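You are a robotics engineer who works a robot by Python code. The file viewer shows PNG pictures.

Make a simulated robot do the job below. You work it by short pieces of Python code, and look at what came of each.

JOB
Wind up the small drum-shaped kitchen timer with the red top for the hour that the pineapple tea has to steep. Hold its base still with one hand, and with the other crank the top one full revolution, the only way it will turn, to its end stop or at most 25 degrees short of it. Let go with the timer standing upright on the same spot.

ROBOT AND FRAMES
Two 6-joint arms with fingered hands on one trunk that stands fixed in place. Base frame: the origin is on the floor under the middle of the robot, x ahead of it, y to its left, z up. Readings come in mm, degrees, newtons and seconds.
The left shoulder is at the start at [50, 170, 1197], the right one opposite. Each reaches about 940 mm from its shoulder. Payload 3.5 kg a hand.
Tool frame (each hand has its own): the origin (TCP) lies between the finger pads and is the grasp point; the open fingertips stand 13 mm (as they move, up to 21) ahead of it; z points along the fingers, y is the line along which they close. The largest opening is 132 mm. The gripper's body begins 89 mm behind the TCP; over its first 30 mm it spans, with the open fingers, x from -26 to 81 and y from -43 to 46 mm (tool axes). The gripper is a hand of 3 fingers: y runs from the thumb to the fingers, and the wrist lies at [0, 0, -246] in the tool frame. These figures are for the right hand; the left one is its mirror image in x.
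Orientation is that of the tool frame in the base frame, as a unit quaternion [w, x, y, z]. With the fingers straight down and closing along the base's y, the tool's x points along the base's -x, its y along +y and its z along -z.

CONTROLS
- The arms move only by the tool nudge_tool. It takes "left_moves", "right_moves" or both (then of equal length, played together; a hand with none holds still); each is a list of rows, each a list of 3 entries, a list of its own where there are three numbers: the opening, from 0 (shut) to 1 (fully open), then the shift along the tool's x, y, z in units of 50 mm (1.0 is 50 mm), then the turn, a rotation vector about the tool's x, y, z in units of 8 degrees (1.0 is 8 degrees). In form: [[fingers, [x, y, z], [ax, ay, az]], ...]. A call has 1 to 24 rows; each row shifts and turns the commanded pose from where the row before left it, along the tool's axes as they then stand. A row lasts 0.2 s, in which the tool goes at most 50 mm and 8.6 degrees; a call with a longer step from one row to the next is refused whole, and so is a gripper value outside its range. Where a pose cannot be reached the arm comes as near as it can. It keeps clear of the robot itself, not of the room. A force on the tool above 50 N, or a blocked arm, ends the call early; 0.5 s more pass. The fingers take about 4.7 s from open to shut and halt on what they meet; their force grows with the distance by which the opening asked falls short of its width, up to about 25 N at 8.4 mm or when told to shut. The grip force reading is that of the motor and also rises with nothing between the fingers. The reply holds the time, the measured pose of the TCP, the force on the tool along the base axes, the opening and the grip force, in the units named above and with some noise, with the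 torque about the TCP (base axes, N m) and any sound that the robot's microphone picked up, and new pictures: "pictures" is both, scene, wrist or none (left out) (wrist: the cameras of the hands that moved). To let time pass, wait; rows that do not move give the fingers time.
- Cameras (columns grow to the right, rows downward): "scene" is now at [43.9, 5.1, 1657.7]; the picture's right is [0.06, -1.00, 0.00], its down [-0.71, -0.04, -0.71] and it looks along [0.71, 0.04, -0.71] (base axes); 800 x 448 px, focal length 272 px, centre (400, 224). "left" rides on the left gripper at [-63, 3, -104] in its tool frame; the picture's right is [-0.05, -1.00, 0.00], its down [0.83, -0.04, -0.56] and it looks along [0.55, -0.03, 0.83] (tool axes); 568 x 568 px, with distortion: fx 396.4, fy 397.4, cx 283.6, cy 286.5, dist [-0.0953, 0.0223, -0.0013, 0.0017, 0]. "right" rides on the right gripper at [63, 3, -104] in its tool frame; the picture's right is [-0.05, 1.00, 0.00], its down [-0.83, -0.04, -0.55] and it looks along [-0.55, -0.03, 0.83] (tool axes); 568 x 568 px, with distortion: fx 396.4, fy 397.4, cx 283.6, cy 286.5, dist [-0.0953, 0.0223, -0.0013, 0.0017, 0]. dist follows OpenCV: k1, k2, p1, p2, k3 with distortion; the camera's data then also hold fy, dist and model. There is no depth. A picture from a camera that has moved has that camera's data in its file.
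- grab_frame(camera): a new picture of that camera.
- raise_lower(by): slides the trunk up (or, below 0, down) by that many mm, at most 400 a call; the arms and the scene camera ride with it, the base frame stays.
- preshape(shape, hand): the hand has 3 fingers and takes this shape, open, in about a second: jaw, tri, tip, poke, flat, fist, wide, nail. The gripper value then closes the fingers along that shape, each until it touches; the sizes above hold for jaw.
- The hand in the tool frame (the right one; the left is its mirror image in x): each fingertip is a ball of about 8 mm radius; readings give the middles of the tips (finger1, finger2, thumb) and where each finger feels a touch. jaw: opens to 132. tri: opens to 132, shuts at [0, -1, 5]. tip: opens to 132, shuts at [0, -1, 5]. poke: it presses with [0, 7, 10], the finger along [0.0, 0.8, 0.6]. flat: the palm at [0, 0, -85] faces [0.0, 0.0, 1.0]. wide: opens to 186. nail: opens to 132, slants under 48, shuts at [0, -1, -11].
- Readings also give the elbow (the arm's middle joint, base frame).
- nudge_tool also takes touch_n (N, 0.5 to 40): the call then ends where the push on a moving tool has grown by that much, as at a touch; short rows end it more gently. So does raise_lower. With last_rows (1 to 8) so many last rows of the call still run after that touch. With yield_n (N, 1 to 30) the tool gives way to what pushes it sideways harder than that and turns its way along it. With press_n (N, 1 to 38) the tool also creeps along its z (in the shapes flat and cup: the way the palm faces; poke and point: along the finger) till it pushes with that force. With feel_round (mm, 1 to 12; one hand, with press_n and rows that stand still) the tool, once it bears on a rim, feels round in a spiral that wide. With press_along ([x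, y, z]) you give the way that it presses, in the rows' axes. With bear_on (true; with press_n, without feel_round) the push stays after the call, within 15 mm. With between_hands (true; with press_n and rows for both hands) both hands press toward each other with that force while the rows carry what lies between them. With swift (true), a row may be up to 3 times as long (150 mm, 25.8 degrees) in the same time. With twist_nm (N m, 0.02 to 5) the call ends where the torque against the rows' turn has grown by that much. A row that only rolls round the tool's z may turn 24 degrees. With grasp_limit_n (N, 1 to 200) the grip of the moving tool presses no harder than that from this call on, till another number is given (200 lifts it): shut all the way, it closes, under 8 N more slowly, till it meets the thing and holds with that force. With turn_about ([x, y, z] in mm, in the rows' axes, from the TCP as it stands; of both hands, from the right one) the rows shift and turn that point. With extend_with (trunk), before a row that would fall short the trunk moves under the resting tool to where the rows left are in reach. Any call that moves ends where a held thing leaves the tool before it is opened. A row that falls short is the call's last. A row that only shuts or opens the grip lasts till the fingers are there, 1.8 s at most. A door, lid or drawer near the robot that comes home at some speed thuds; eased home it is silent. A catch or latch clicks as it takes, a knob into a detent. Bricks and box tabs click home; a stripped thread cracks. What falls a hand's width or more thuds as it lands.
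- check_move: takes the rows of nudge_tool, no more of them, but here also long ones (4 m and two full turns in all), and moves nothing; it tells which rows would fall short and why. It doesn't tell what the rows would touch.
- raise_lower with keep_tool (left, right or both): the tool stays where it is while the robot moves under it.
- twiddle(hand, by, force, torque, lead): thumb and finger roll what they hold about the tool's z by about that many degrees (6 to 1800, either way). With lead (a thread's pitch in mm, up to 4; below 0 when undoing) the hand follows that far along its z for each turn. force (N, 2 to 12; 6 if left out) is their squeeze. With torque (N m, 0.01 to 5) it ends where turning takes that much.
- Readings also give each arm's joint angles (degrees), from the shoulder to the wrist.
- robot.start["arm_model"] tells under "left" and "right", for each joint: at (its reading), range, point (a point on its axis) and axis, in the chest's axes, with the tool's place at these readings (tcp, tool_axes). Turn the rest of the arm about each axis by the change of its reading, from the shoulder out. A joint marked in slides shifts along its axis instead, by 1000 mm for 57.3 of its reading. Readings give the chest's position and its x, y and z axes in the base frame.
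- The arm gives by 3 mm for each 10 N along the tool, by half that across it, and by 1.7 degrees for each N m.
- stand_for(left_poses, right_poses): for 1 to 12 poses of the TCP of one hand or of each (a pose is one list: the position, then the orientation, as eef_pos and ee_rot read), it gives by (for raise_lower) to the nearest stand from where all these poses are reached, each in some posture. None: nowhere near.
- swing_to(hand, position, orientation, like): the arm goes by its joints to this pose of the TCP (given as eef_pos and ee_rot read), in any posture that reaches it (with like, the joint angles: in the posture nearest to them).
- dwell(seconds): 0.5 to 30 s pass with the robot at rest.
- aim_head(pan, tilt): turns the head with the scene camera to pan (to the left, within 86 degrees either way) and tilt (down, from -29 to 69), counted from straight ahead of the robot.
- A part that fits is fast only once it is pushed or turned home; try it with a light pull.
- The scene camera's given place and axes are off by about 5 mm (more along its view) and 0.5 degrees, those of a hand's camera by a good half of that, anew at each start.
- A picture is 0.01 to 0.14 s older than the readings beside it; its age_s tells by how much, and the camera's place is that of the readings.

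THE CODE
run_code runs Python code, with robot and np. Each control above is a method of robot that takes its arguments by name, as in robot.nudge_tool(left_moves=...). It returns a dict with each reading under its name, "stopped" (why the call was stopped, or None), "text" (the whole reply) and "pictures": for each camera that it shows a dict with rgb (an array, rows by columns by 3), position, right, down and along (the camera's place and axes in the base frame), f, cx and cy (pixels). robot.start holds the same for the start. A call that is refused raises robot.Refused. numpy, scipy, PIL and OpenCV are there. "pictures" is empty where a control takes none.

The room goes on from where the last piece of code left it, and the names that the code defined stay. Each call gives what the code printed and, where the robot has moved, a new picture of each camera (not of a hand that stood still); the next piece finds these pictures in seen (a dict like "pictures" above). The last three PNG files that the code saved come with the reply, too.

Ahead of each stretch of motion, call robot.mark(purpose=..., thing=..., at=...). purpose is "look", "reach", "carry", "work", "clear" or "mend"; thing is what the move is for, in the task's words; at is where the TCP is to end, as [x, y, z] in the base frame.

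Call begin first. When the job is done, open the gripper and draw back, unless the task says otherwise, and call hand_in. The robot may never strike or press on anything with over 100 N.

Request:
begin()

```text
The code runs in /workdir/runs/start0.
t: 0.0
left_eef_pos: [561.6, 240.4, 1129.9]
left_ee_rot: [0.0, 0.0, 1.0, 0.0]
left_contact_force: [-0.6, 0.5, 0.6]
left_ft_torque: [0.02, 0.01, -0.02]
left_opening: 131.8
left_gripper_force: 0.1
left_shape: jaw
left_fingertips: [[-11.8, 73.9, 5.8], [12.0, 74.0, 5.4], [0.2, -74.9, 3.6]]
left_joint angles: [7.8, 109.3, 0.0, 7.2, 0.0, -109.3, 82.1]
left_elbow: [464.7, 227.8, 1346.9]
right_eef_pos: [519.3, -253.0, 1175.5]
right_ee_rot: [0.004, 0.0, 1.0, -0.001]
right_contact_force: [0.3, 0.2, 0.8]
right_ft_torque: [0.02, -0.02, -0.01]
right_opening: 131.8
right_gripper_force: 0.0
right_shape: jaw
right_fingertips: [[12.4, 73.8, 5.0], [-11.4, 73.9, 4.9], [0.1, -74.8, 3.9]]
right_joint angles: [9.9, 115.5, 0.0, 6.1, 0.0, -115.2, -99.9]
right_elbow: [429.5, -235.6, 1381.2]
trunk travel left (down, up): [-682.0, 28.0]
chest position: [-0.0, -0.0, 1196.4]
chest axes: [[1.0, -0.0002, -0.0001], [0.0002, 1.0, 0.0], [0.0001, 0.0, 1.0]]
head pan, tilt: [3.5, 44.9]
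at 0 s; pictures: scene, right, left
```

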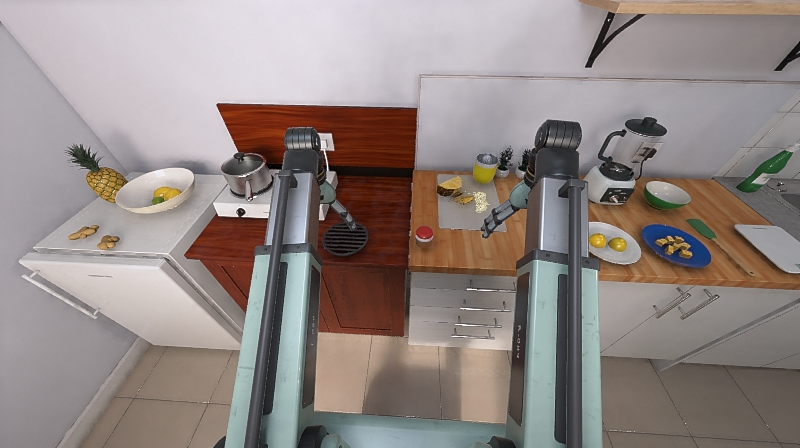

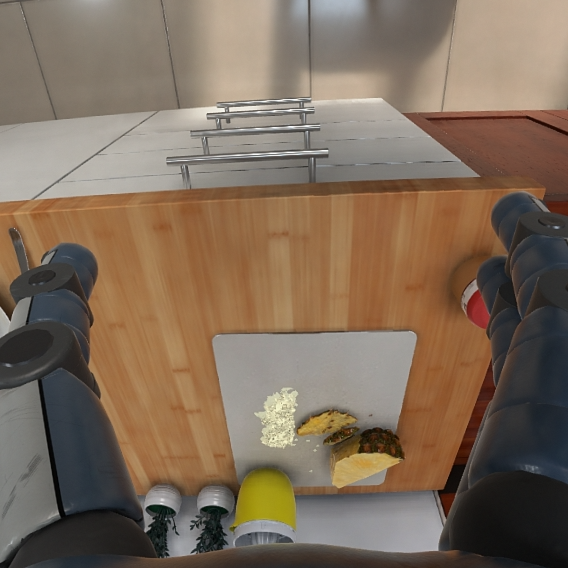

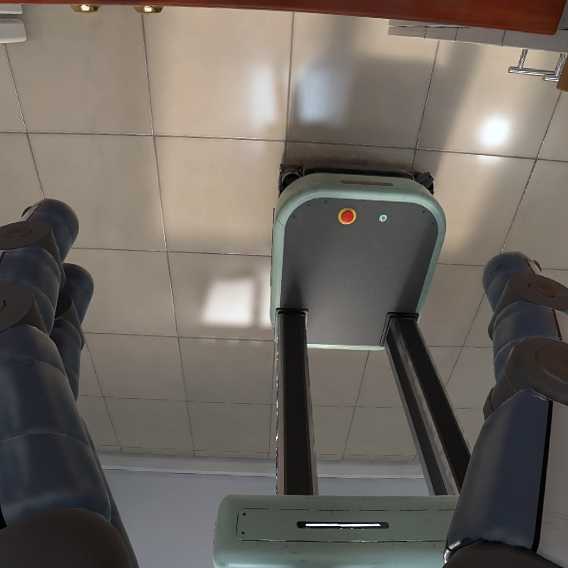

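```python
import numpy as np, cv2, json
from PIL import Image
s=robot.start
print(s.keys())
for k,v in s['pictures'].items():
    print(k,{a:(b if a!='rgb' else b.shape) for a,b in v.items()})
print(json.dumps(s['arm_model'],default=lambda o:np.array(o).tolist()))
im=s['pictures']['scene']['rgb']
Image.fromarray(im[190:290,380:520]).resize((1120,800),Image.BICUBIC).save('a.png')
im=s['pictures']['right']['rgb']
Image.fromarray(im[240:360,420:540]).resize((840,840),Image.BICUBIC).save('b.png')
print([m for m in dir(robot) if not m.startswith('_')])
```

```text
dict_keys(['stopped', 'text', 't', 'left_eef_pos', 'left_ee_rot', 'left_contact_force', 'left_ft_torque', 'left_opening', 'left_gripper_force', 'left_shape', 'left_fingertips', 'left_joint angles', 'left_elbow', 'right_eef_pos', 'right_ee_rot', 'right_contact_force', 'right_ft_torque', 'right_opening', 'right_gripper_force', 'right_shape', 'right_fingertips', 'right_joint angles', 'right_elbow', 'trunk travel left (down, up)', 'chest position', 'chest axes', 'head pan, tilt', 'pictures', 'arm_model'])
scene {'position': array([  43.9,    5.1, 1657.7]), 'right': array([ 0.0611, -0.9981,  0.    ]), 'down': array([-0.7052, -0.0432, -0.7077]), 'along': array([ 0.7063,  0.0433, -0.7065]), 'f': 271.9, 'cx': 400.0, 'cy': 224.0, 'age_s': 0.039, 'rgb': (448, 800, 3)}
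right {'position': array([ 455.5, -249. , 1279.4]), 'right': array([ 0.051 ,  0.9987, -0.0025]), 'down': array([ 0.8273, -0.0408,  0.5603]), 'along': array([ 0.5594, -0.0306, -0.8283]), 'f': 396.4, 'cx': 283.6, 'cy': 286.5, 'fy': 397.4, 'dist': array([-0.0953,  0.0223, -0.0013,  0.0017,  0.    ]), 'model': 'radial', 'age_s': 0.049, 'rgb': (568, 568, 3)}
left {'position': array([ 624. ,  243.7, 1234.4]), 'right': array([ 5.280e-02, -9.986e-01, -1.000e-04]), 'down': array([-0.8309, -0.044 ,  0.5547]), 'along': array([-0.554 , -0.0292, -0.832 ]), 'f': 396.4, 'cx': 283.6, 'cy': 286.5, 'fy': 397.4, 'dist': array([-0.0953,  0.0223, -0.0013,  0.0017,  0.    ]), 'model': 'radial', 'age_s': 0.048, 'rgb': (568, 568, 3)}
{"left": {"at": [7.84, 109.29, 0.01, 7.24, 0.0, -109.29, 82.15], "range": [[-107.0, 107.0], [38.0, 138.0], [0.0, 0.0], [0.0, 16.0], [-164.0, 164.0], [-115.0, 115.0], [-172.0, 172.0]], "point": [[49.9, 170.0, -129.3], [49.9, 170.0, 0.7], [330.4, 208.6, 99.8], [467.1, 227.5, 148.2], [467.1, 227.5, 148.2], [560.6, 240.4, 181.2], [560.6, 240.4, 116.2]], "axis": [[-0.0001, 0.0, 1.0], [0.1364, -0.9907, 0.0], [0.0, 0.0, 0.0], [0.935, 0.1288, 0.3305], [-0.935, -0.1288, -0.3305], [0.1364, -0.9906, 0.0], [-0.0002, 0.0, 1.0]], "slides": [false, false, false, true, false, false, false], "tcp": [560.7, 240.4, -65.1], "tool_axes": [[-1.0, 0.0002, -0.0002], [0.0002, 1.0, 0.0], [0.0002, 0.0, -1.0]]}, "right": {"at": [9.88, 115.55, 0.0, 6.09, -0.03, -115.17, -99.92], "range": [[-107.0, 107.0], [38.0, 138.0], [0.0, 0.0], [0.0, 16.0], [-164.0, 164.0], [-115.0, 115.0], [-172.0, 172.0]], "point": [[49.9, -170.0, -129.3], [49.9, -170.0, 0.7], [316.5, -216.4, 130.1], [428.8, -236.0, 184.6], [428.8, -236.0, 184.6], [517.7, -251.5, 227.8], [518.1, -251.6, 162.8]], "axis": [[0.0001, 0.0, -1.0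], [-0.1715, -0.9852, 0.0], [0.0, 0.0, 0.0], [0.8888, -0.1548, 0.4314], [0.8888, -0.1548, 0.4314], [-0.1718, -0.9851, 0.0005], [0.0066, -0.0016, -1.0]], "slides": [false, false, false, true, false, false, false], "tcp": [519.3, -251.9, -18.6], "tool_axes": [[-1.0, -0.0005, -0.0066], [-0.0005, 1.0, -0.0016], [0.0066, -0.0016, -1.0]]}}
['Refused', 'start']
at 0 s; pictures: a.png, b.png
```

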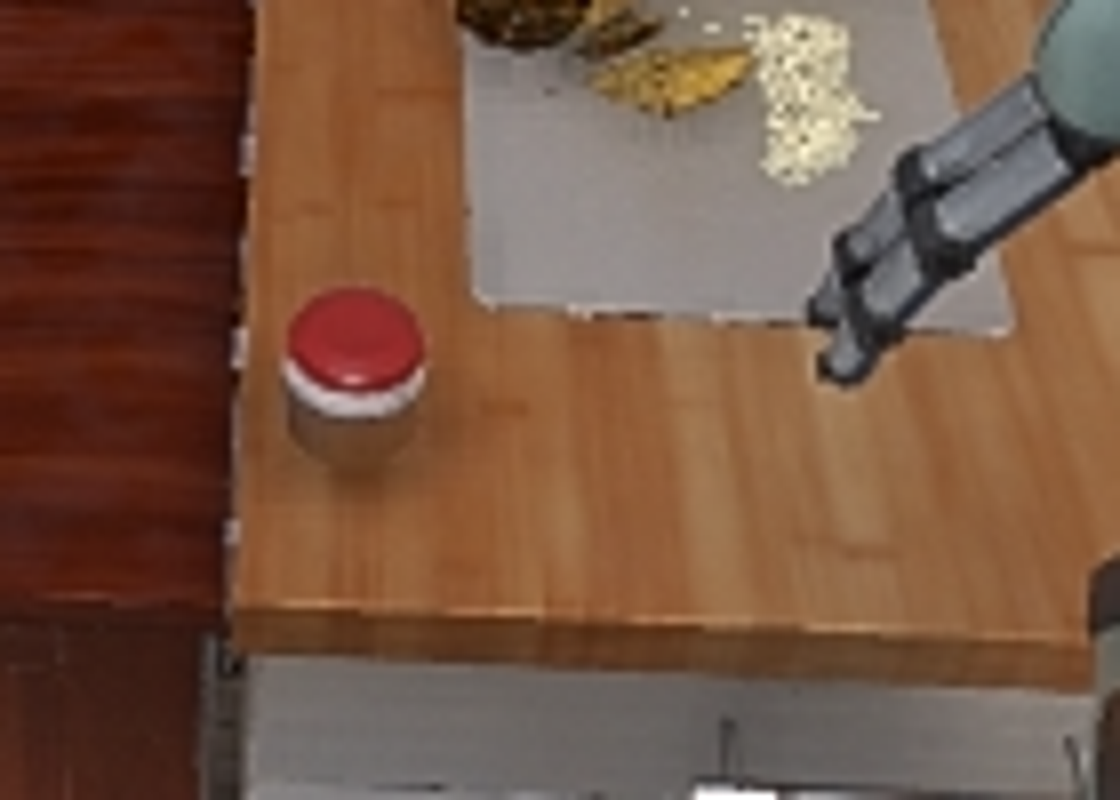

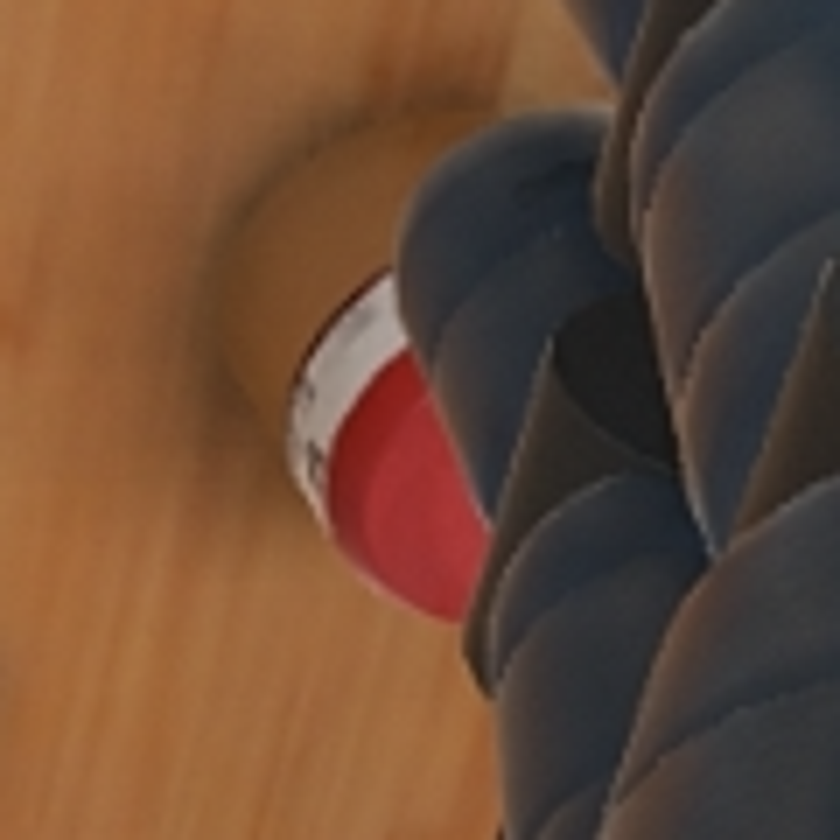

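```python
from scipy.spatial.transform import Rotation as Rot
def KD(c):
    K=np.array([[c['f'],0,c['cx']],[0,c.get('fy',c['f']),c['cy']],[0,0,1.]])
    return K,np.array(c.get('dist',np.zeros(5)),float)
def ray(c,u,v):
    K,D=KD(c)
    p=cv2.undistortPoints(np.array([[[u,v]]],float),K,D)[0,0]
    d=p[0]*np.array(c['right'])+p[1]*np.array(c['down'])+np.array(c['along'])
    return np.array(c['position'],float),d/np.linalg.norm(d)
def proj(c,P):
    K,D=KD(c)
    P=np.atleast_2d(P)-np.array(c['position'])
    Q=np.stack([P@np.array(c['right']),P@np.array(c['down']),P@np.array(c['along'])],1)
    return cv2.projectPoints(Q.reshape(-1,1,3),np.zeros(3),np.zeros(3),K,D)[0][:,0]
def onz(c,u,v,z):
    o,d=ray(c,u,v); return o+d*(z-o[2])/d[2]
def tri(rays):
    A=np.zeros((3,3));b=np.zeros(3)
    for o,d in rays:
        M=np.eye(3)-np.outer(d,d);A+=M;b+=M@o
    P=np.linalg.solve(A,b)
    return P,[np.linalg.norm(np.cross(P-o,d)) for o,d in rays]
np.set_printoptions(precision=2,suppress=True,linewidth=150)
S0=s['pictures']['scene'];R0=s['pictures']['right']
for n,a,b in [('bl',(439.5,227.6),(416,332)),('br',(506.3,231.6),(213,335)),('corner',(409.2,265.3),(545,187)),('red',(424.2,231.5),(486,311))]:
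    print(n,tri([ray(S0,*a),ray(R0,*b)]))
def crop(c,x0,y0,x1,y1,k,name):
    Image.fromarray(c['rgb'][y0:y1,x0:x1]).resize(((x1-x0)*k,(y1-y0)*k),Image.BICUBIC).save(name)
crop(S0,280,130,560,330,4,'a.png')
crop(R0,380,140,568,360,5,'b.png')
crop(S0,405,215,445,255,22,'c.png')
```

```text
bl (array([ 783.11, -102.08,  907.57]), [np.float64(0.2933388517362491), np.float64(0.29333885173624263)])
br (array([ 772.16, -352.53,  911.99]), [np.float64(0.9897993479091675), np.float64(0.9897993479091739)])
corner (array([601.46,   7.9 , 903.05]), [np.float64(0.12602986856708748), np.float64(0.12602986856711082)])
red (array([727.43, -41.01, 941.05]), [np.float64(0.12921812171794433), np.float64(0.12921812171778738)])
at 0 s; pictures: a.png, b.png, c.png
```

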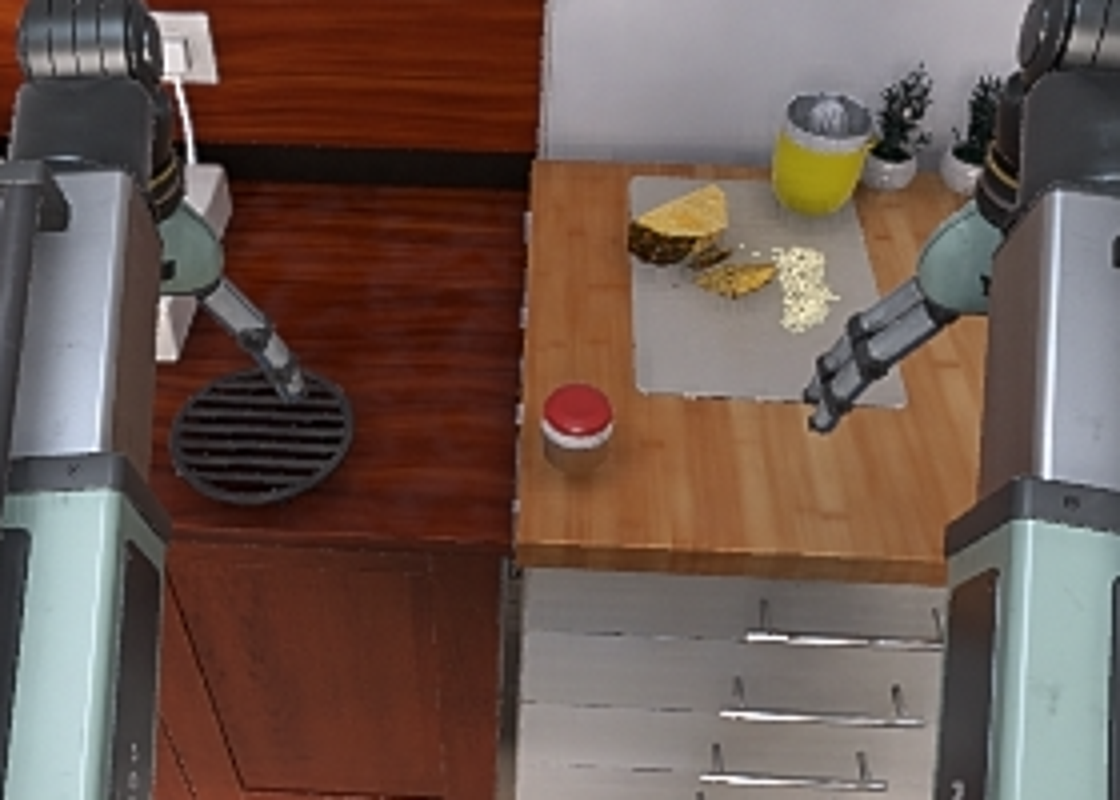

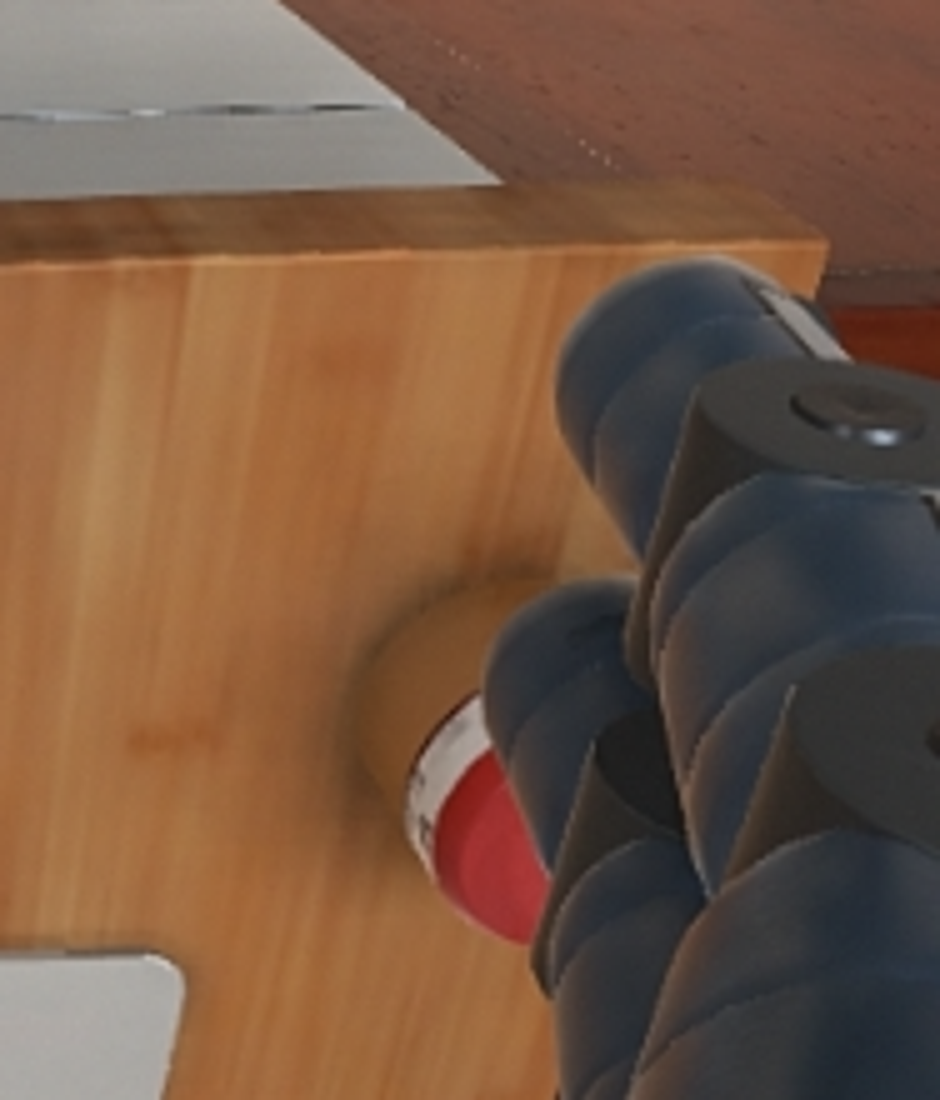

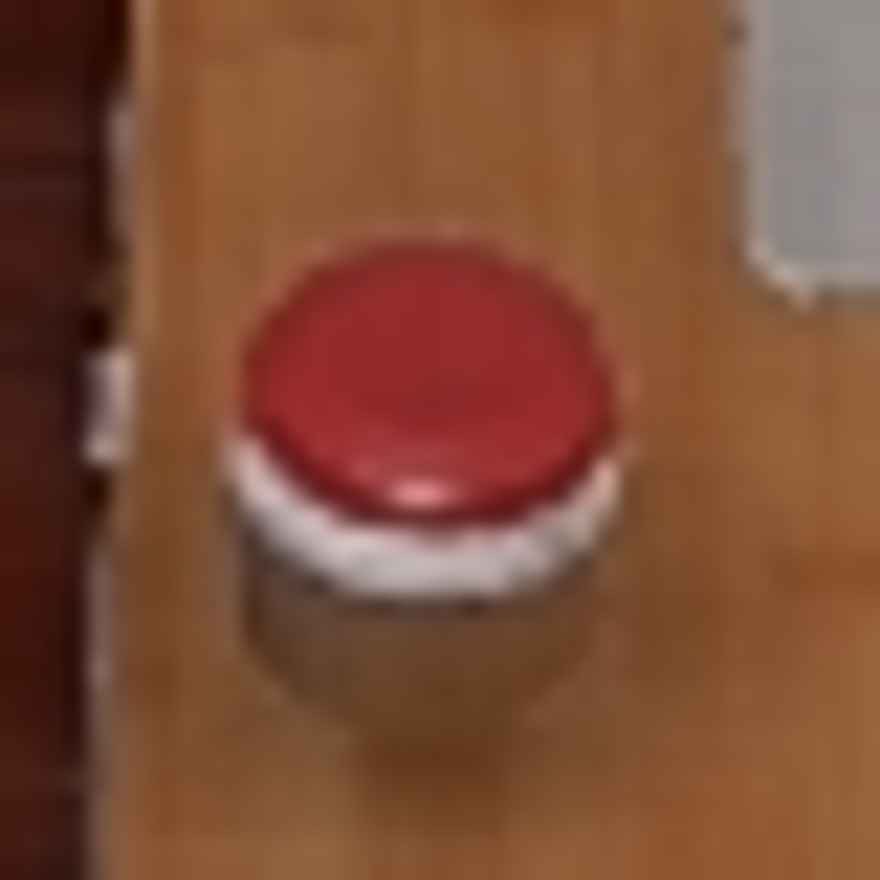

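```python
from scipy.optimize import least_squares
def cp(pts,x0,y0,k): return [((u)/k+x0-0.5,(v)/k+y0-0.5) for u,v in pts]
obs=[(R0,'bot',cp([(225,290),(260,195),(330,140),(420,108),(490,105)],420,240,7)),
(R0,'seam',cp([(390,268),(330,320),(295,385),(286,440)],420,240,7)),
(R0,'rw',cp([(410,350),(360,395),(330,460),(328,510)],420,240,7)),
(R0,'top',cp([(360,575),(410,610),(460,622)],420,240,7)),
(S0,'top',cp([(430,238),(300,285),(560,290)],405,215,22)),
(S0,'rw',cp([(430,530),(300,490),(560,500)],405,215,22)),
(S0,'seam',cp([(430,597),(228,455),(624,470),(300,555),(550,565)],405,215,22)),
(S0,'bot',cp([(430,745),(243,615),(300,700)],405,215,22))]
def res(p):
    x,y,r,zb,zs,zr,zt,rt=p
    out=[]
    for c,n,pts in obs:
        z={'bot':zb,'seam':zs,'rw':zr,'top':zt}[n]
        for u,v in pts:
            P=onz(c,u,v,z);out.append(np.hypot(P[0]-x,P[1]-y)-(rt if n=='top' else r))
    out.append((zb-905)*0.5)
    return out
f=least_squares(res,[700,-40,32,905,935,950,960,30]);print(f.x,np.array(f.fun))
for n,(u,v) in dict(dark_corner=(405,267),dark_far=(411,177),light_far=(413.5,169.5),trivet_r=(368,236),trivet_n=(343,255)).items():
    print(n,[onz(S0,u,v,z) for z in (860,880,905)])
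print(onz(R0,545,195,880),onz(R0,545,202,880))
```

```text
[709.76 -40.85  31.16 904.11 938.96 955.   959.86  28.7 ] [-2.13  0.43  0.6   1.    1.74  1.76  1.57  0.51  0.03  0.98  1.48  0.4  -0.54  0.82 -0.65 -1.41  1.71  0.45 -0.92 -1.31  0.27 -1.8  -1.46  2.07
  0.11 -0.64 -2.39 -0.01 -1.5  -1.18 -0.44]
dark_corner [array([624.71,  22.76, 860.  ]), array([610.15,  22.31, 880.  ]), array([591.95,  21.76, 905.  ])]
dark_far [array([1178.21,   19.29,  860.  ]), array([1149.77,   18.93,  880.  ]), array([1114.22,   18.49,  905.  ])]
light_far [array([1245.7 ,    8.49,  860.  ]), array([1215.56,    8.41,  880.  ]), array([1177.9,    8.3,  905. ])]
trivet_r [array([766.18, 176.87, 860.  ]), array([748.07, 172.57, 880.  ]), array([725.44, 167.18, 905.  ])]
trivet_n [array([665.18, 256.02, 860.  ]), array([649.6 , 249.73, 880.  ]), array([630.13, 241.86, 905.  ])]
[619.69  26.52 880.  ] [627.87  29.03 880.  ]
at 0 s; pictures: none, as the robot has not moved
```

```python
L0=s['pictures']['left']
crop(L0,428,0,568,100,7,'a.png')
crop(S0,370,245,430,290,16,'b.png')
for z in (820,840,860,880,900):
    print(z,onz(L0,284,11,z),onz(L0,556,34,z),onz(S0,345,263.5,z),onz(S0,405,265.5,z),onz(R0,556,201,z))
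```

```text
820 [639.66 244.53 820.  ] [641.4   -7.88 820.  ] [656.14 252.4  820.  ] [660.76  23.97 820.  ] [652.82  85.18 820.  ]
840 [638.9  244.49 840.  ] [640.56   4.26 840.  ] [641.53 246.5  840.  ] [646.03  23.52 840.  ] [644.23  70.63 840.  ]
860 [638.15 244.45 860.  ] [639.72  16.41 860.  ] [626.91 240.59 860.  ] [631.31  23.07 860.  ] [635.64  56.08 860.  ]
880 [637.39 244.41 880.  ] [638.88  28.55 880.  ] [612.29 234.69 880.  ] [616.58  22.62 880.  ] [627.05  41.53 880.  ]
900 [636.64 244.37 900.  ] [638.04  40.69 900.  ] [597.67 228.78 900.  ] [601.85  22.17 900.  ] [618.46  26.98 900.  ]
at 0 s; pictures: a.png, b.png
```

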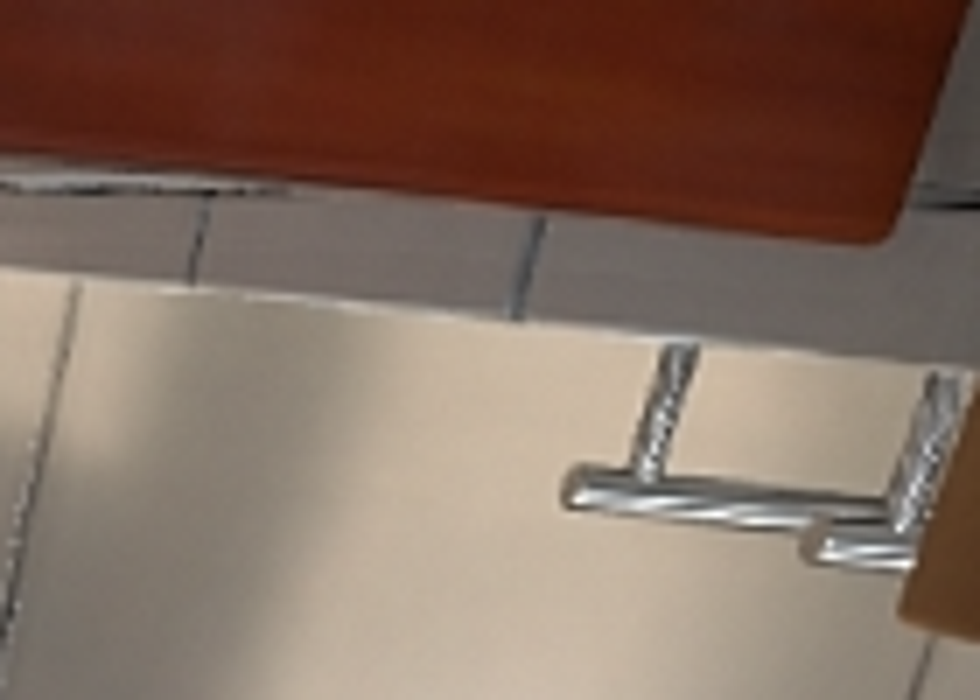

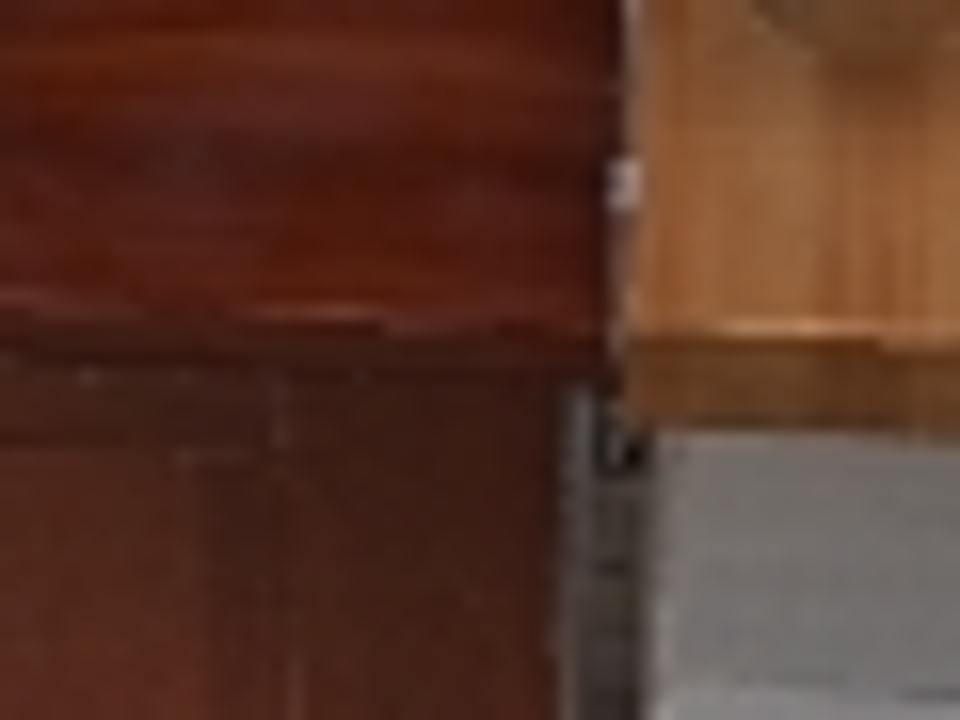

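```python
def q2R(q): return Rot.from_quat([q[1],q[2],q[3],q[0]])
def R2q(R): q=R.as_quat(); return [q[3],q[0],q[1],q[2]]
def pose(r,h): return np.array(r[h+'_eef_pos'],float),q2R(r[h+'_ee_rot'])
def rows_from(p0,R0_,poses,gs):
    rows=[];p,R=p0,R0_
    for (q,Q),g in zip(poses,gs):
        rows.append([float(g),(R.inv().apply(q-p)/50).tolist(),(np.degrees((R.inv()*Q).as_rotvec())/8).tolist()]);p,R=q,Q
    return rows
def ease(n,e=2):
    w=np.ones(n)
    for i in range(min(e,n//2)): w[i]=w[-1-i]=(i+1)/(e+1)
    return np.cumsum(w)/w.sum()
def line(p0,Ra,p1,Rb,mm=40,deg=8,e=2,n=None):
    rv=(Ra.inv()*Rb).as_rotvec()
    if n is None: n=int(np.ceil(max(np.linalg.norm(p1-p0)/mm,np.degrees(np.linalg.norm(rv))/deg,1)))+e
    return [(p0+(p1-p0)*t,Ra*Rot.from_rotvec(rv*t)) for t in ease(n,e)]
def Rleft(az,pitch=0):
    a,t=np.radians(az),np.radians(pitch)
    z=np.array([np.cos(a)*np.cos(t),-np.sin(a)*np.cos(t),-np.sin(t)]);y=np.array([np.sin(a),np.cos(a),0]);x=np.cross(y,z)
    return Rot.from_matrix(np.stack([x,y,z],1))
def Rright(ccw): return Rot.from_euler('z',ccw,degrees=True)*q2R([0,0,1,0])
C=np.array([710,-41.]);AZ=63
RL=Rleft(AZ);zl=RL.apply([0,0,1])
pre=np.array([*C,945])-zl*95
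p0,Ra=pose(s,'left')
P=line(p0,Ra,pre,RL)
rows=rows_from(p0,Ra,P,[1]*len(P))
print(len(rows),pre)
print(robot.check_move(left_moves=rows+rows_from(pre,RL,[(np.array([*C,925])-zl*10,RL)],[1]))['text'])
print(robot.stand_for(left_poses=[[*(np.array([*C,925])-zl*10),*R2q(RL)]],right_poses=[[*C,968,*R2q(Rright(80))],[*C,1040,*R2q(Rright(80))]])['text'])
AM=s['arm_model']
def fk(h,q,chest=1196.4):
    m=AM[h];R=Rot.identity();t=np.zeros(3)
    for i in range(7):
        ax=np.array(m['axis'][i]);pt=np.array(m['point'][i]);d=q[i]-m['at'][i]
        if np.linalg.norm(ax)<.5: continue
        if m['slides'][i]: t=t+R.apply(ax*d/57.3*1000)
        else:
            Ri=Rot.from_rotvec(ax*np.radians(d));t=t+R.apply(pt-Ri.apply(pt));R=R*Ri
    return R.apply(m['tcp'])+t+[0,0,chest],R*Rot.from_matrix(np.array(m['tool_axes']).T)
def ik(h,p,R,q0,chest=1196.4):
    def f(q):
        a,B=fk(h,q,chest);return np.r_[a-p,200*(B.inv()*R).as_rotvec(),q[2]]
    return least_squares(f,q0).x
q=np.array(s['left_joint angles'],float)
for p,R in P+[(np.array([*C,925])-zl*10,RL)]:
    q=ik('left',p,R,q);print(p,q)
print(ik('right',np.array([*C,968]),Rright(0),np.array(s['right_joint angles'],float)))
```

```text
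16 [666.87  43.65 945.  ]
every row is in reach
left fingertips at the last pose, as now bent (base frame): [[773.0, -3.0, 938.0], [773.0, -3.0, 914.0], [639.0, -70.0, 926.0]]
by: None
[ 564.11  235.72 1125.5 ] [   7.96  108.85   -0.      6.88    1.5  -107.15   81.34]
[ 569.12  226.35 1116.69] [   8.28  108.16   -0.      6.12    4.55 -103.11   79.45]
[ 576.64  212.29 1103.49] [  8.88 106.72   0.     5.01   9.31 -96.9   76.01]
[ 584.16  198.24 1090.28] [  9.59 104.74  -0.     3.98  14.39 -90.58  71.74]
[ 591.68  184.18 1077.07] [ 10.37 102.18  -0.     3.07  19.95 -84.27  66.51]
[ 599.2   170.13 1063.86] [ 11.17  99.04  -0.     2.33  26.16 -78.15  60.15]
[ 606.72  156.08 1050.66] [ 11.91  95.37  -0.     1.83  33.19 -72.5   52.5 ]
[ 614.24  142.02 1037.45] [ 12.55  91.25  -0.     1.59  41.15 -67.69  43.48]
[ 621.75  127.97 1024.24] [ 13.02  86.83   0.     1.66  50.   -64.12  33.17]
[ 629.27  113.92 1011.04] [ 13.26  82.31   0.     2.07  59.42 -62.16  21.97]
[636.79  99.86 997.83] [ 13.25  77.88   0.     2.81  68.86 -61.98  10.51]
[644.31  85.81 984.62] [ 12.96  73.71   0.     3.88  77.7  -63.51  -0.49]
[651.83  71.75 971.41] [ 12.39  69.94  -0.     5.25  85.49 -66.46 -10.54]
[659.35  57.7  958.21] [ 11.54  66.64   0.     6.88  92.07 -70.47 -19.4 ]
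[664.36  48.33 949.4 ] [ 10.83  64.72  -0.     8.09  95.79 -73.55 -24.66]
[666.87  43.65 945.  ] [ 10.44  63.85   0.     8.73  97.46 -75.18 -27.12]
[705.46 -32.09 925.  ] [  1.83  63.41  -0.    10.8  101.87 -67.65 -28.93]
[-11.06  91.47  -0.    14.48   0.   -91.47 -78.94]
at 0 s; pictures: scene
```

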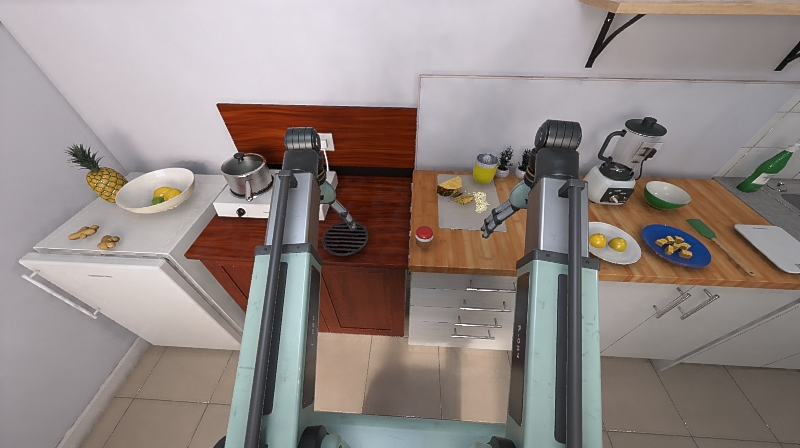

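```python
print('L',robot.stand_for(left_poses=[[*(np.array([*C,925])-zl*10),*R2q(RL)]])['text'])
for a in (0,40,80,-90,-180,-240):
  for z in (968,1040):
    print(a,z,robot.stand_for(right_poses=[[*C,z,*R2q(Rright(a))]])['text'])
pr,Rr=pose(s,'right')
for a in (0,60,80,88):
    PP=[(np.array([*C,1040]),Rright(a)),(np.array([*C,968]),Rright(a))]+[(np.array([*C,968]),Rright(a-k)) for k in (90,180,270,300,320,330)]
    print(a,robot.check_move(right_moves=rows_from(pr,Rr,PP,[1]*len(PP)))['text'])
```

```text
L by: -200.0
0 968 by: None
0 1040 by: None
40 968 by: None
40 1040 by: None
80 968 by: None
80 1040 by: None
-90 968 by: None
-90 1040 by: None
-180 968 by: None
-180 1040 by: None
-240 968 by: None
-240 1040 by: None
0 right hand would fall short: row 5, 6, 7, 8 (row 5: joint 6 at its end (1 is at the shoulder); short by 2.0 mm and 18.0 degrees; another posture of the arm reaches the last pose; with extend_with the robot looks for a place from which the rows are in reach)
right fingertips at the last pose, as now bent (base frame): [[662.0, 18.0, 965.0], [683.0, 30.0, 965.0], [747.0, -105.0, 966.0]]
60 right hand would fall short: row 7, 8 (row 7: joint 6 at its end (1 is at the shoulder); short by 2.0 mm and 8.0 degrees; another posture of the arm reaches the last pose; with extend_with the robot looks for a place from which the rows are in reach)
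right fingertips at the last pose, as now bent (base frame): [[636.0, -52.0, 965.0], [636.0, -28.0, 965.0], [785.0, -40.0, 966.0]]
80 every row is in reach
right fingertips at the last pose, as now bent (base frame): [[644.0, -76.0, 965.0], [636.0, -54.0, 965.0], [780.0, -14.0, 966.0]]
88 every row is in reach
right fingertips at the last pose, as now bent (base frame): [[650.0, -85.0, 965.0], [639.0, -64.0, 965.0], [776.0, -4.0, 966.0]]
at 0 s; pictures: scene
```

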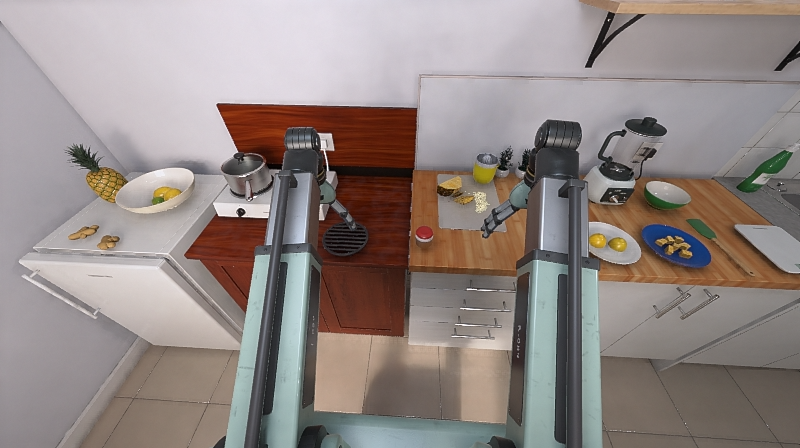

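```python
gl=np.array([*C,925])-zl*10
a=80
PP=[(np.array([*C,1040]),Rright(a)),(np.array([*C,1040]),Rright(a)),(np.array([*C,968]),Rright(a))]+[(np.array([*C,968]),Rright(a-k)) for k in range(20,331,20)]
PL=[(pre,RL)]+[(gl,RL)]*(len(PP)-1)
print(robot.check_move(right_moves=rows_from(pr,Rr,PP,[.5]*len(PP)),left_moves=rows_from(p0,Ra,PL,[.5]*len(PP)))['text'])
```

```text
every row is in reach
left fingertips at the last pose, as now bent (base frame): [[773.0, -3.0, 938.0], [773.0, -3.0, 914.0], [640.0, -70.0, 926.0]]
right fingertips at the last pose, as now bent (base frame): [[652.0, -87.0, 965.0], [640.0, -66.0, 965.0], [775.0, -2.0, 966.0]]
at 0 s; pictures: scene
```

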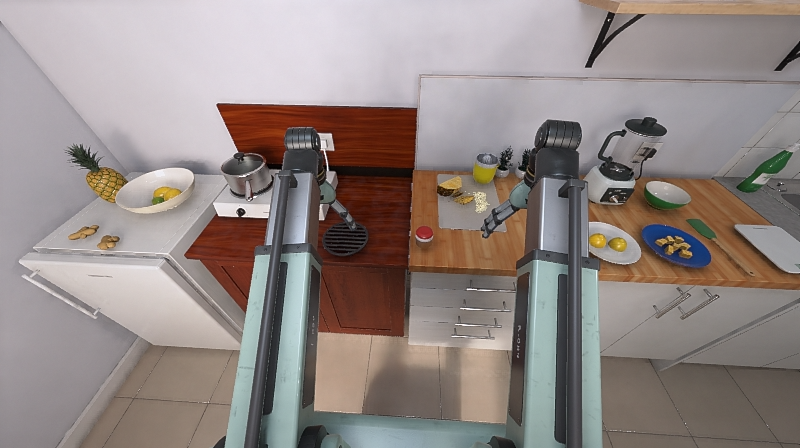

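```python
def show(r,hs=('left','right')):
    print('t',r['t'],'stopped',r['stopped'])
    for k,v in r.items():
        if k in('text','pictures','t','stopped','chest axes','head pan, tilt'): continue
        if k.startswith(('left','right')) and not k.startswith(tuple(hs)): continue
        print(' ',k,v)
robot.mark(purpose='reach',thing="kitchen timer's base",at=gl.tolist())
rows=rows_from(p0,Ra,P,np.linspace(1,0.78,len(P)))
r=robot.nudge_tool(left_moves=rows)
show(r)
```

```text
t 4.5 stopped None
  left_eef_pos [666.9, 43.0, 945.9]
  left_ee_rot [0.6, 0.369, 0.606, -0.369]
  left_contact_force [-0.2, 0.1, 0.4]
  left_ft_torque [-0.01, 0.0, -0.05]
  left_opening 101.0
  left_gripper_force 0.0
  left_shape jaw
  left_fingertips [[-11.7, 59.7, 5.2], [11.7, 60.1, 4.9], [0.1, -61.2, 3.6]]
  left_joint angles [10.4, 64.1, 0.0, 8.6, 97.2, -74.9, -26.6]
  left_elbow [464.7, 246.6, 992.0]
  right_eef_pos [519.5, -253.0, 1175.7]
  right_ee_rot [0.004, 0.0, 1.0, -0.001]
  right_contact_force [0.1, 0.2, 0.2]
  right_ft_torque [0.0, 0.06, -0.01]
  right_opening 131.8
  right_gripper_force 0.1
  right_shape jaw
  right_fingertips [[12.4, 73.8, 5.0], [-11.4, 73.9, 4.9], [0.1, -74.8, 3.9]]
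  right_joint angles [9.9, 115.6, 0.0, 6.1, 0.0, -115.2, -99.9]
  right_elbow [429.5, -235.6, 1381.2]
  left joints allow a turn about the tool's z of [140.0, -200.0]
  trunk travel left (down, up) [-682.0, 28.0]
  chest position [0.1, -0.0, 1196.4]
at 4 s; pictures: scene, left
```

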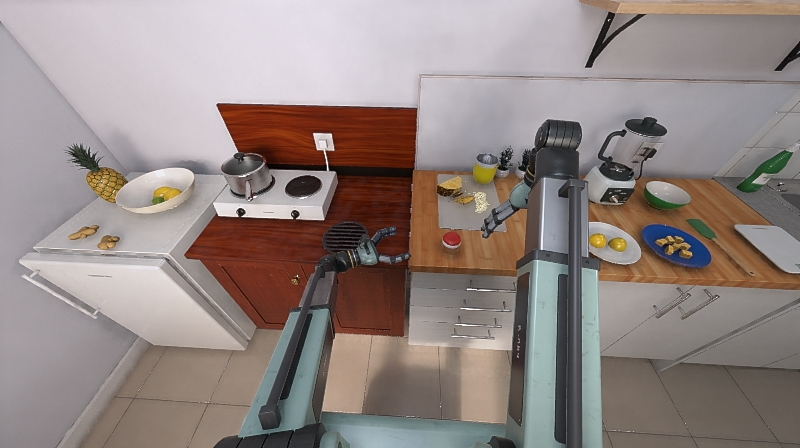

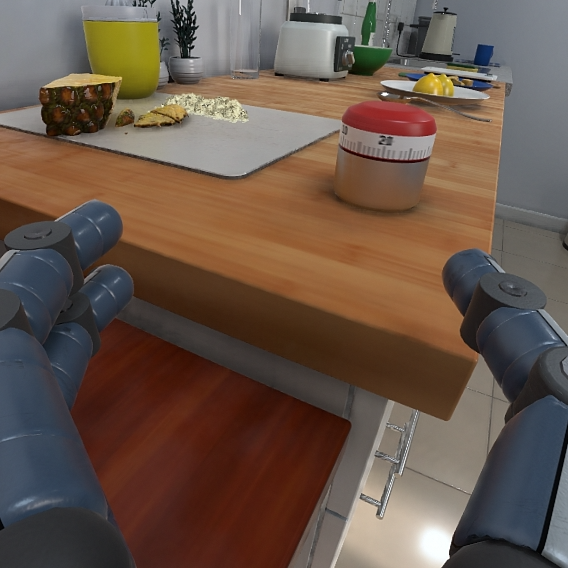

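```python
print(r['text'])
S1=seen['scene'];L1=seen['left']
R1=robot.grab_frame(camera='right')['pictures']['right']
g=robot.grab_frame(camera='left');L1b=g['pictures']['left'];print(g['text'])
print(np.abs(cv2.GaussianBlur(L1b['rgb'].astype(float)-L1['rgb'],(5,5),0))[90:220,320:450].max())
crop(L1b,320,90,450,220,8,'a.png')
crop(S1,432,220,472,260,22,'b.png')
Image.fromarray(R1['rgb']).save('c.png')
```

```text
t: 4.5
left_eef_pos: [666.9, 43.0, 945.9]
left_ee_rot: [0.6, 0.369, 0.606, -0.369]
left_contact_force: [-0.2, 0.1, 0.4]
left_ft_torque: [-0.01, 0.0, -0.05]
left_opening: 101.0
left_gripper_force: 0.0
left_shape: jaw
left_fingertips: [[-11.7, 59.7, 5.2], [11.7, 60.1, 4.9], [0.1, -61.2, 3.6]]
left_joint angles: [10.4, 64.1, 0.0, 8.6, 97.2, -74.9, -26.6]
left_elbow: [464.7, 246.6, 992.0]
right_eef_pos: [519.5, -253.0, 1175.7]
right_ee_rot: [0.004, 0.0, 1.0, -0.001]
right_contact_force: [0.1, 0.2, 0.2]
right_ft_torque: [0.0, 0.06, -0.01]
right_opening: 131.8
right_gripper_force: 0.1
right_shape: jaw
right_fingertips: [[12.4, 73.8, 5.0], [-11.4, 73.9, 4.9], [0.1, -74.8, 3.9]]
right_joint angles: [9.9, 115.6, 0.0, 6.1, 0.0, -115.2, -99.9]
right_elbow: [429.5, -235.6, 1381.2]
left joints allow a turn about the tool's z of: [140.0, -200.0]
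trunk travel left (down, up): [-682.0, 28.0]
chest position: [0.1, -0.0, 1196.4]
chest axes: [[1.0, 0.0, -0.0001], [0.0, 1.0, 0.0], [0.0001, 0.0, 1.0]]
head pan, tilt: [3.5, 44.9]
taken
1.96875
at 4 s; pictures: a.png, b.png, c.png
```

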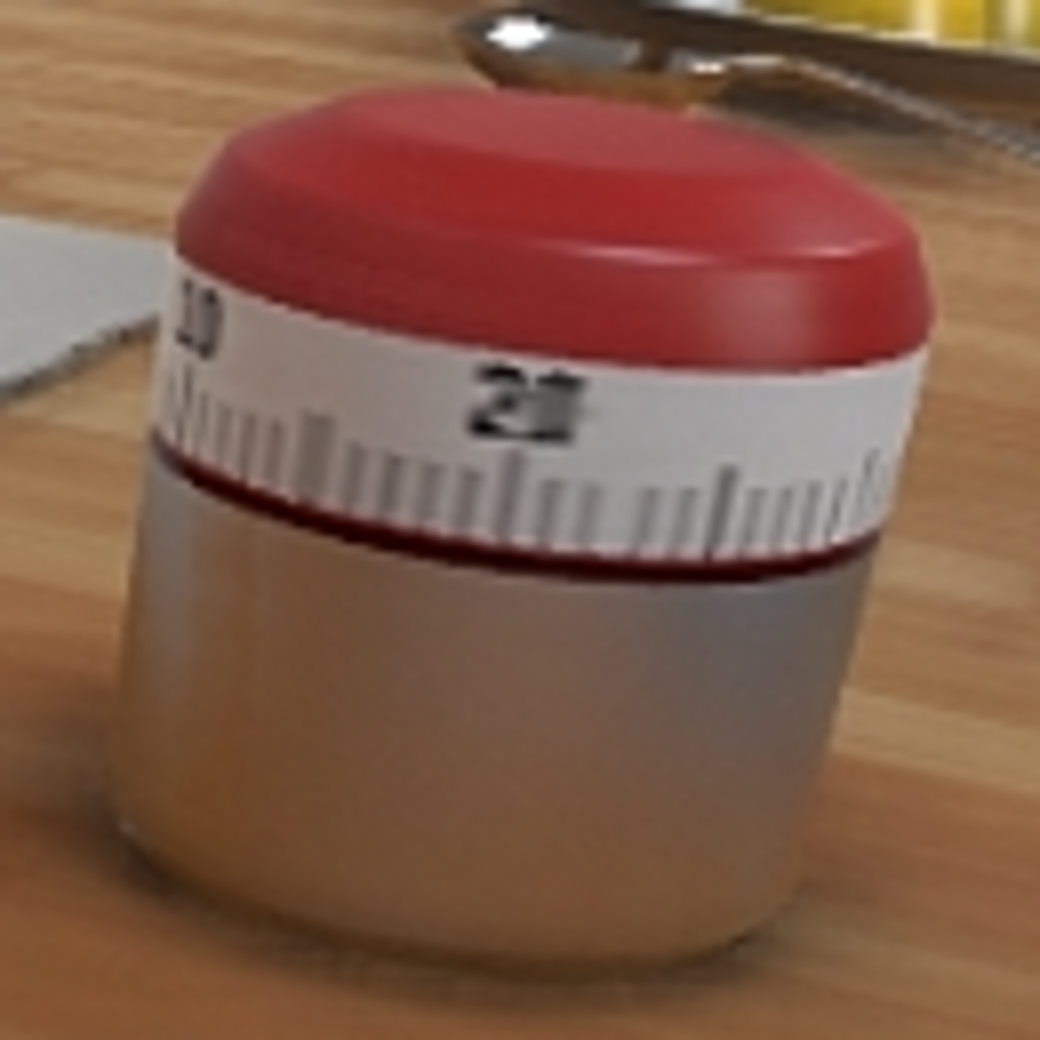

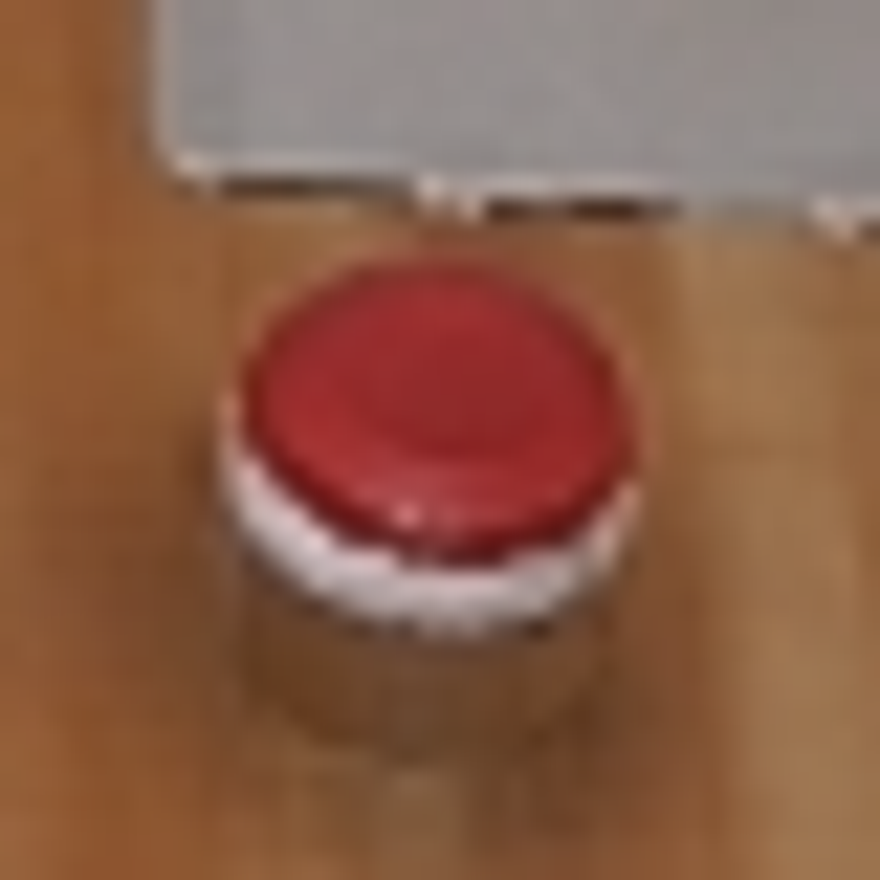

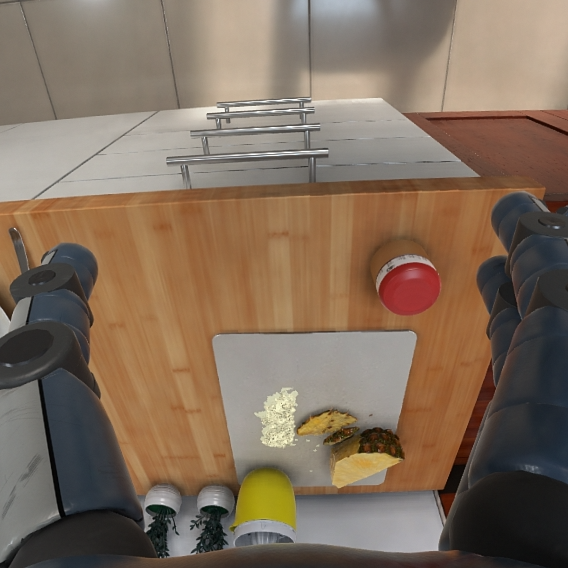

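```python
crop(R1,355,225,455,325,10,'a.png')
crop(L1b,400,300,520,440,7,'b.png')
for n,a,b in [('corner',(478,361),(545.5,188)),('cornerlow',(449,421),(524,176)),('board',(236,177),(414.5,332.5)),('board2',(355,124),(213,335))]:
    print(n,tri([ray(L1b,*a),ray(R1,*b)]))
```

```text
corner (array([600.54,   6.55, 906.91]), [np.float64(0.8628717779462474), np.float64(0.8628717779462668)])
cornerlow (array([600.84,   4.38, 868.15]), [np.float64(1.346510821873088), np.float64(1.3465108218733166)])
board (array([ 781.18, -105.03,  910.38]), [np.float64(0.10992404385112818), np.float64(0.10992404385119223)])
board2 (array([ 770.66, -352.95,  911.61]), [np.float64(0.7938467927948969), np.float64(0.7938467927952306)])
at 4 s; pictures: a.png, b.png
```

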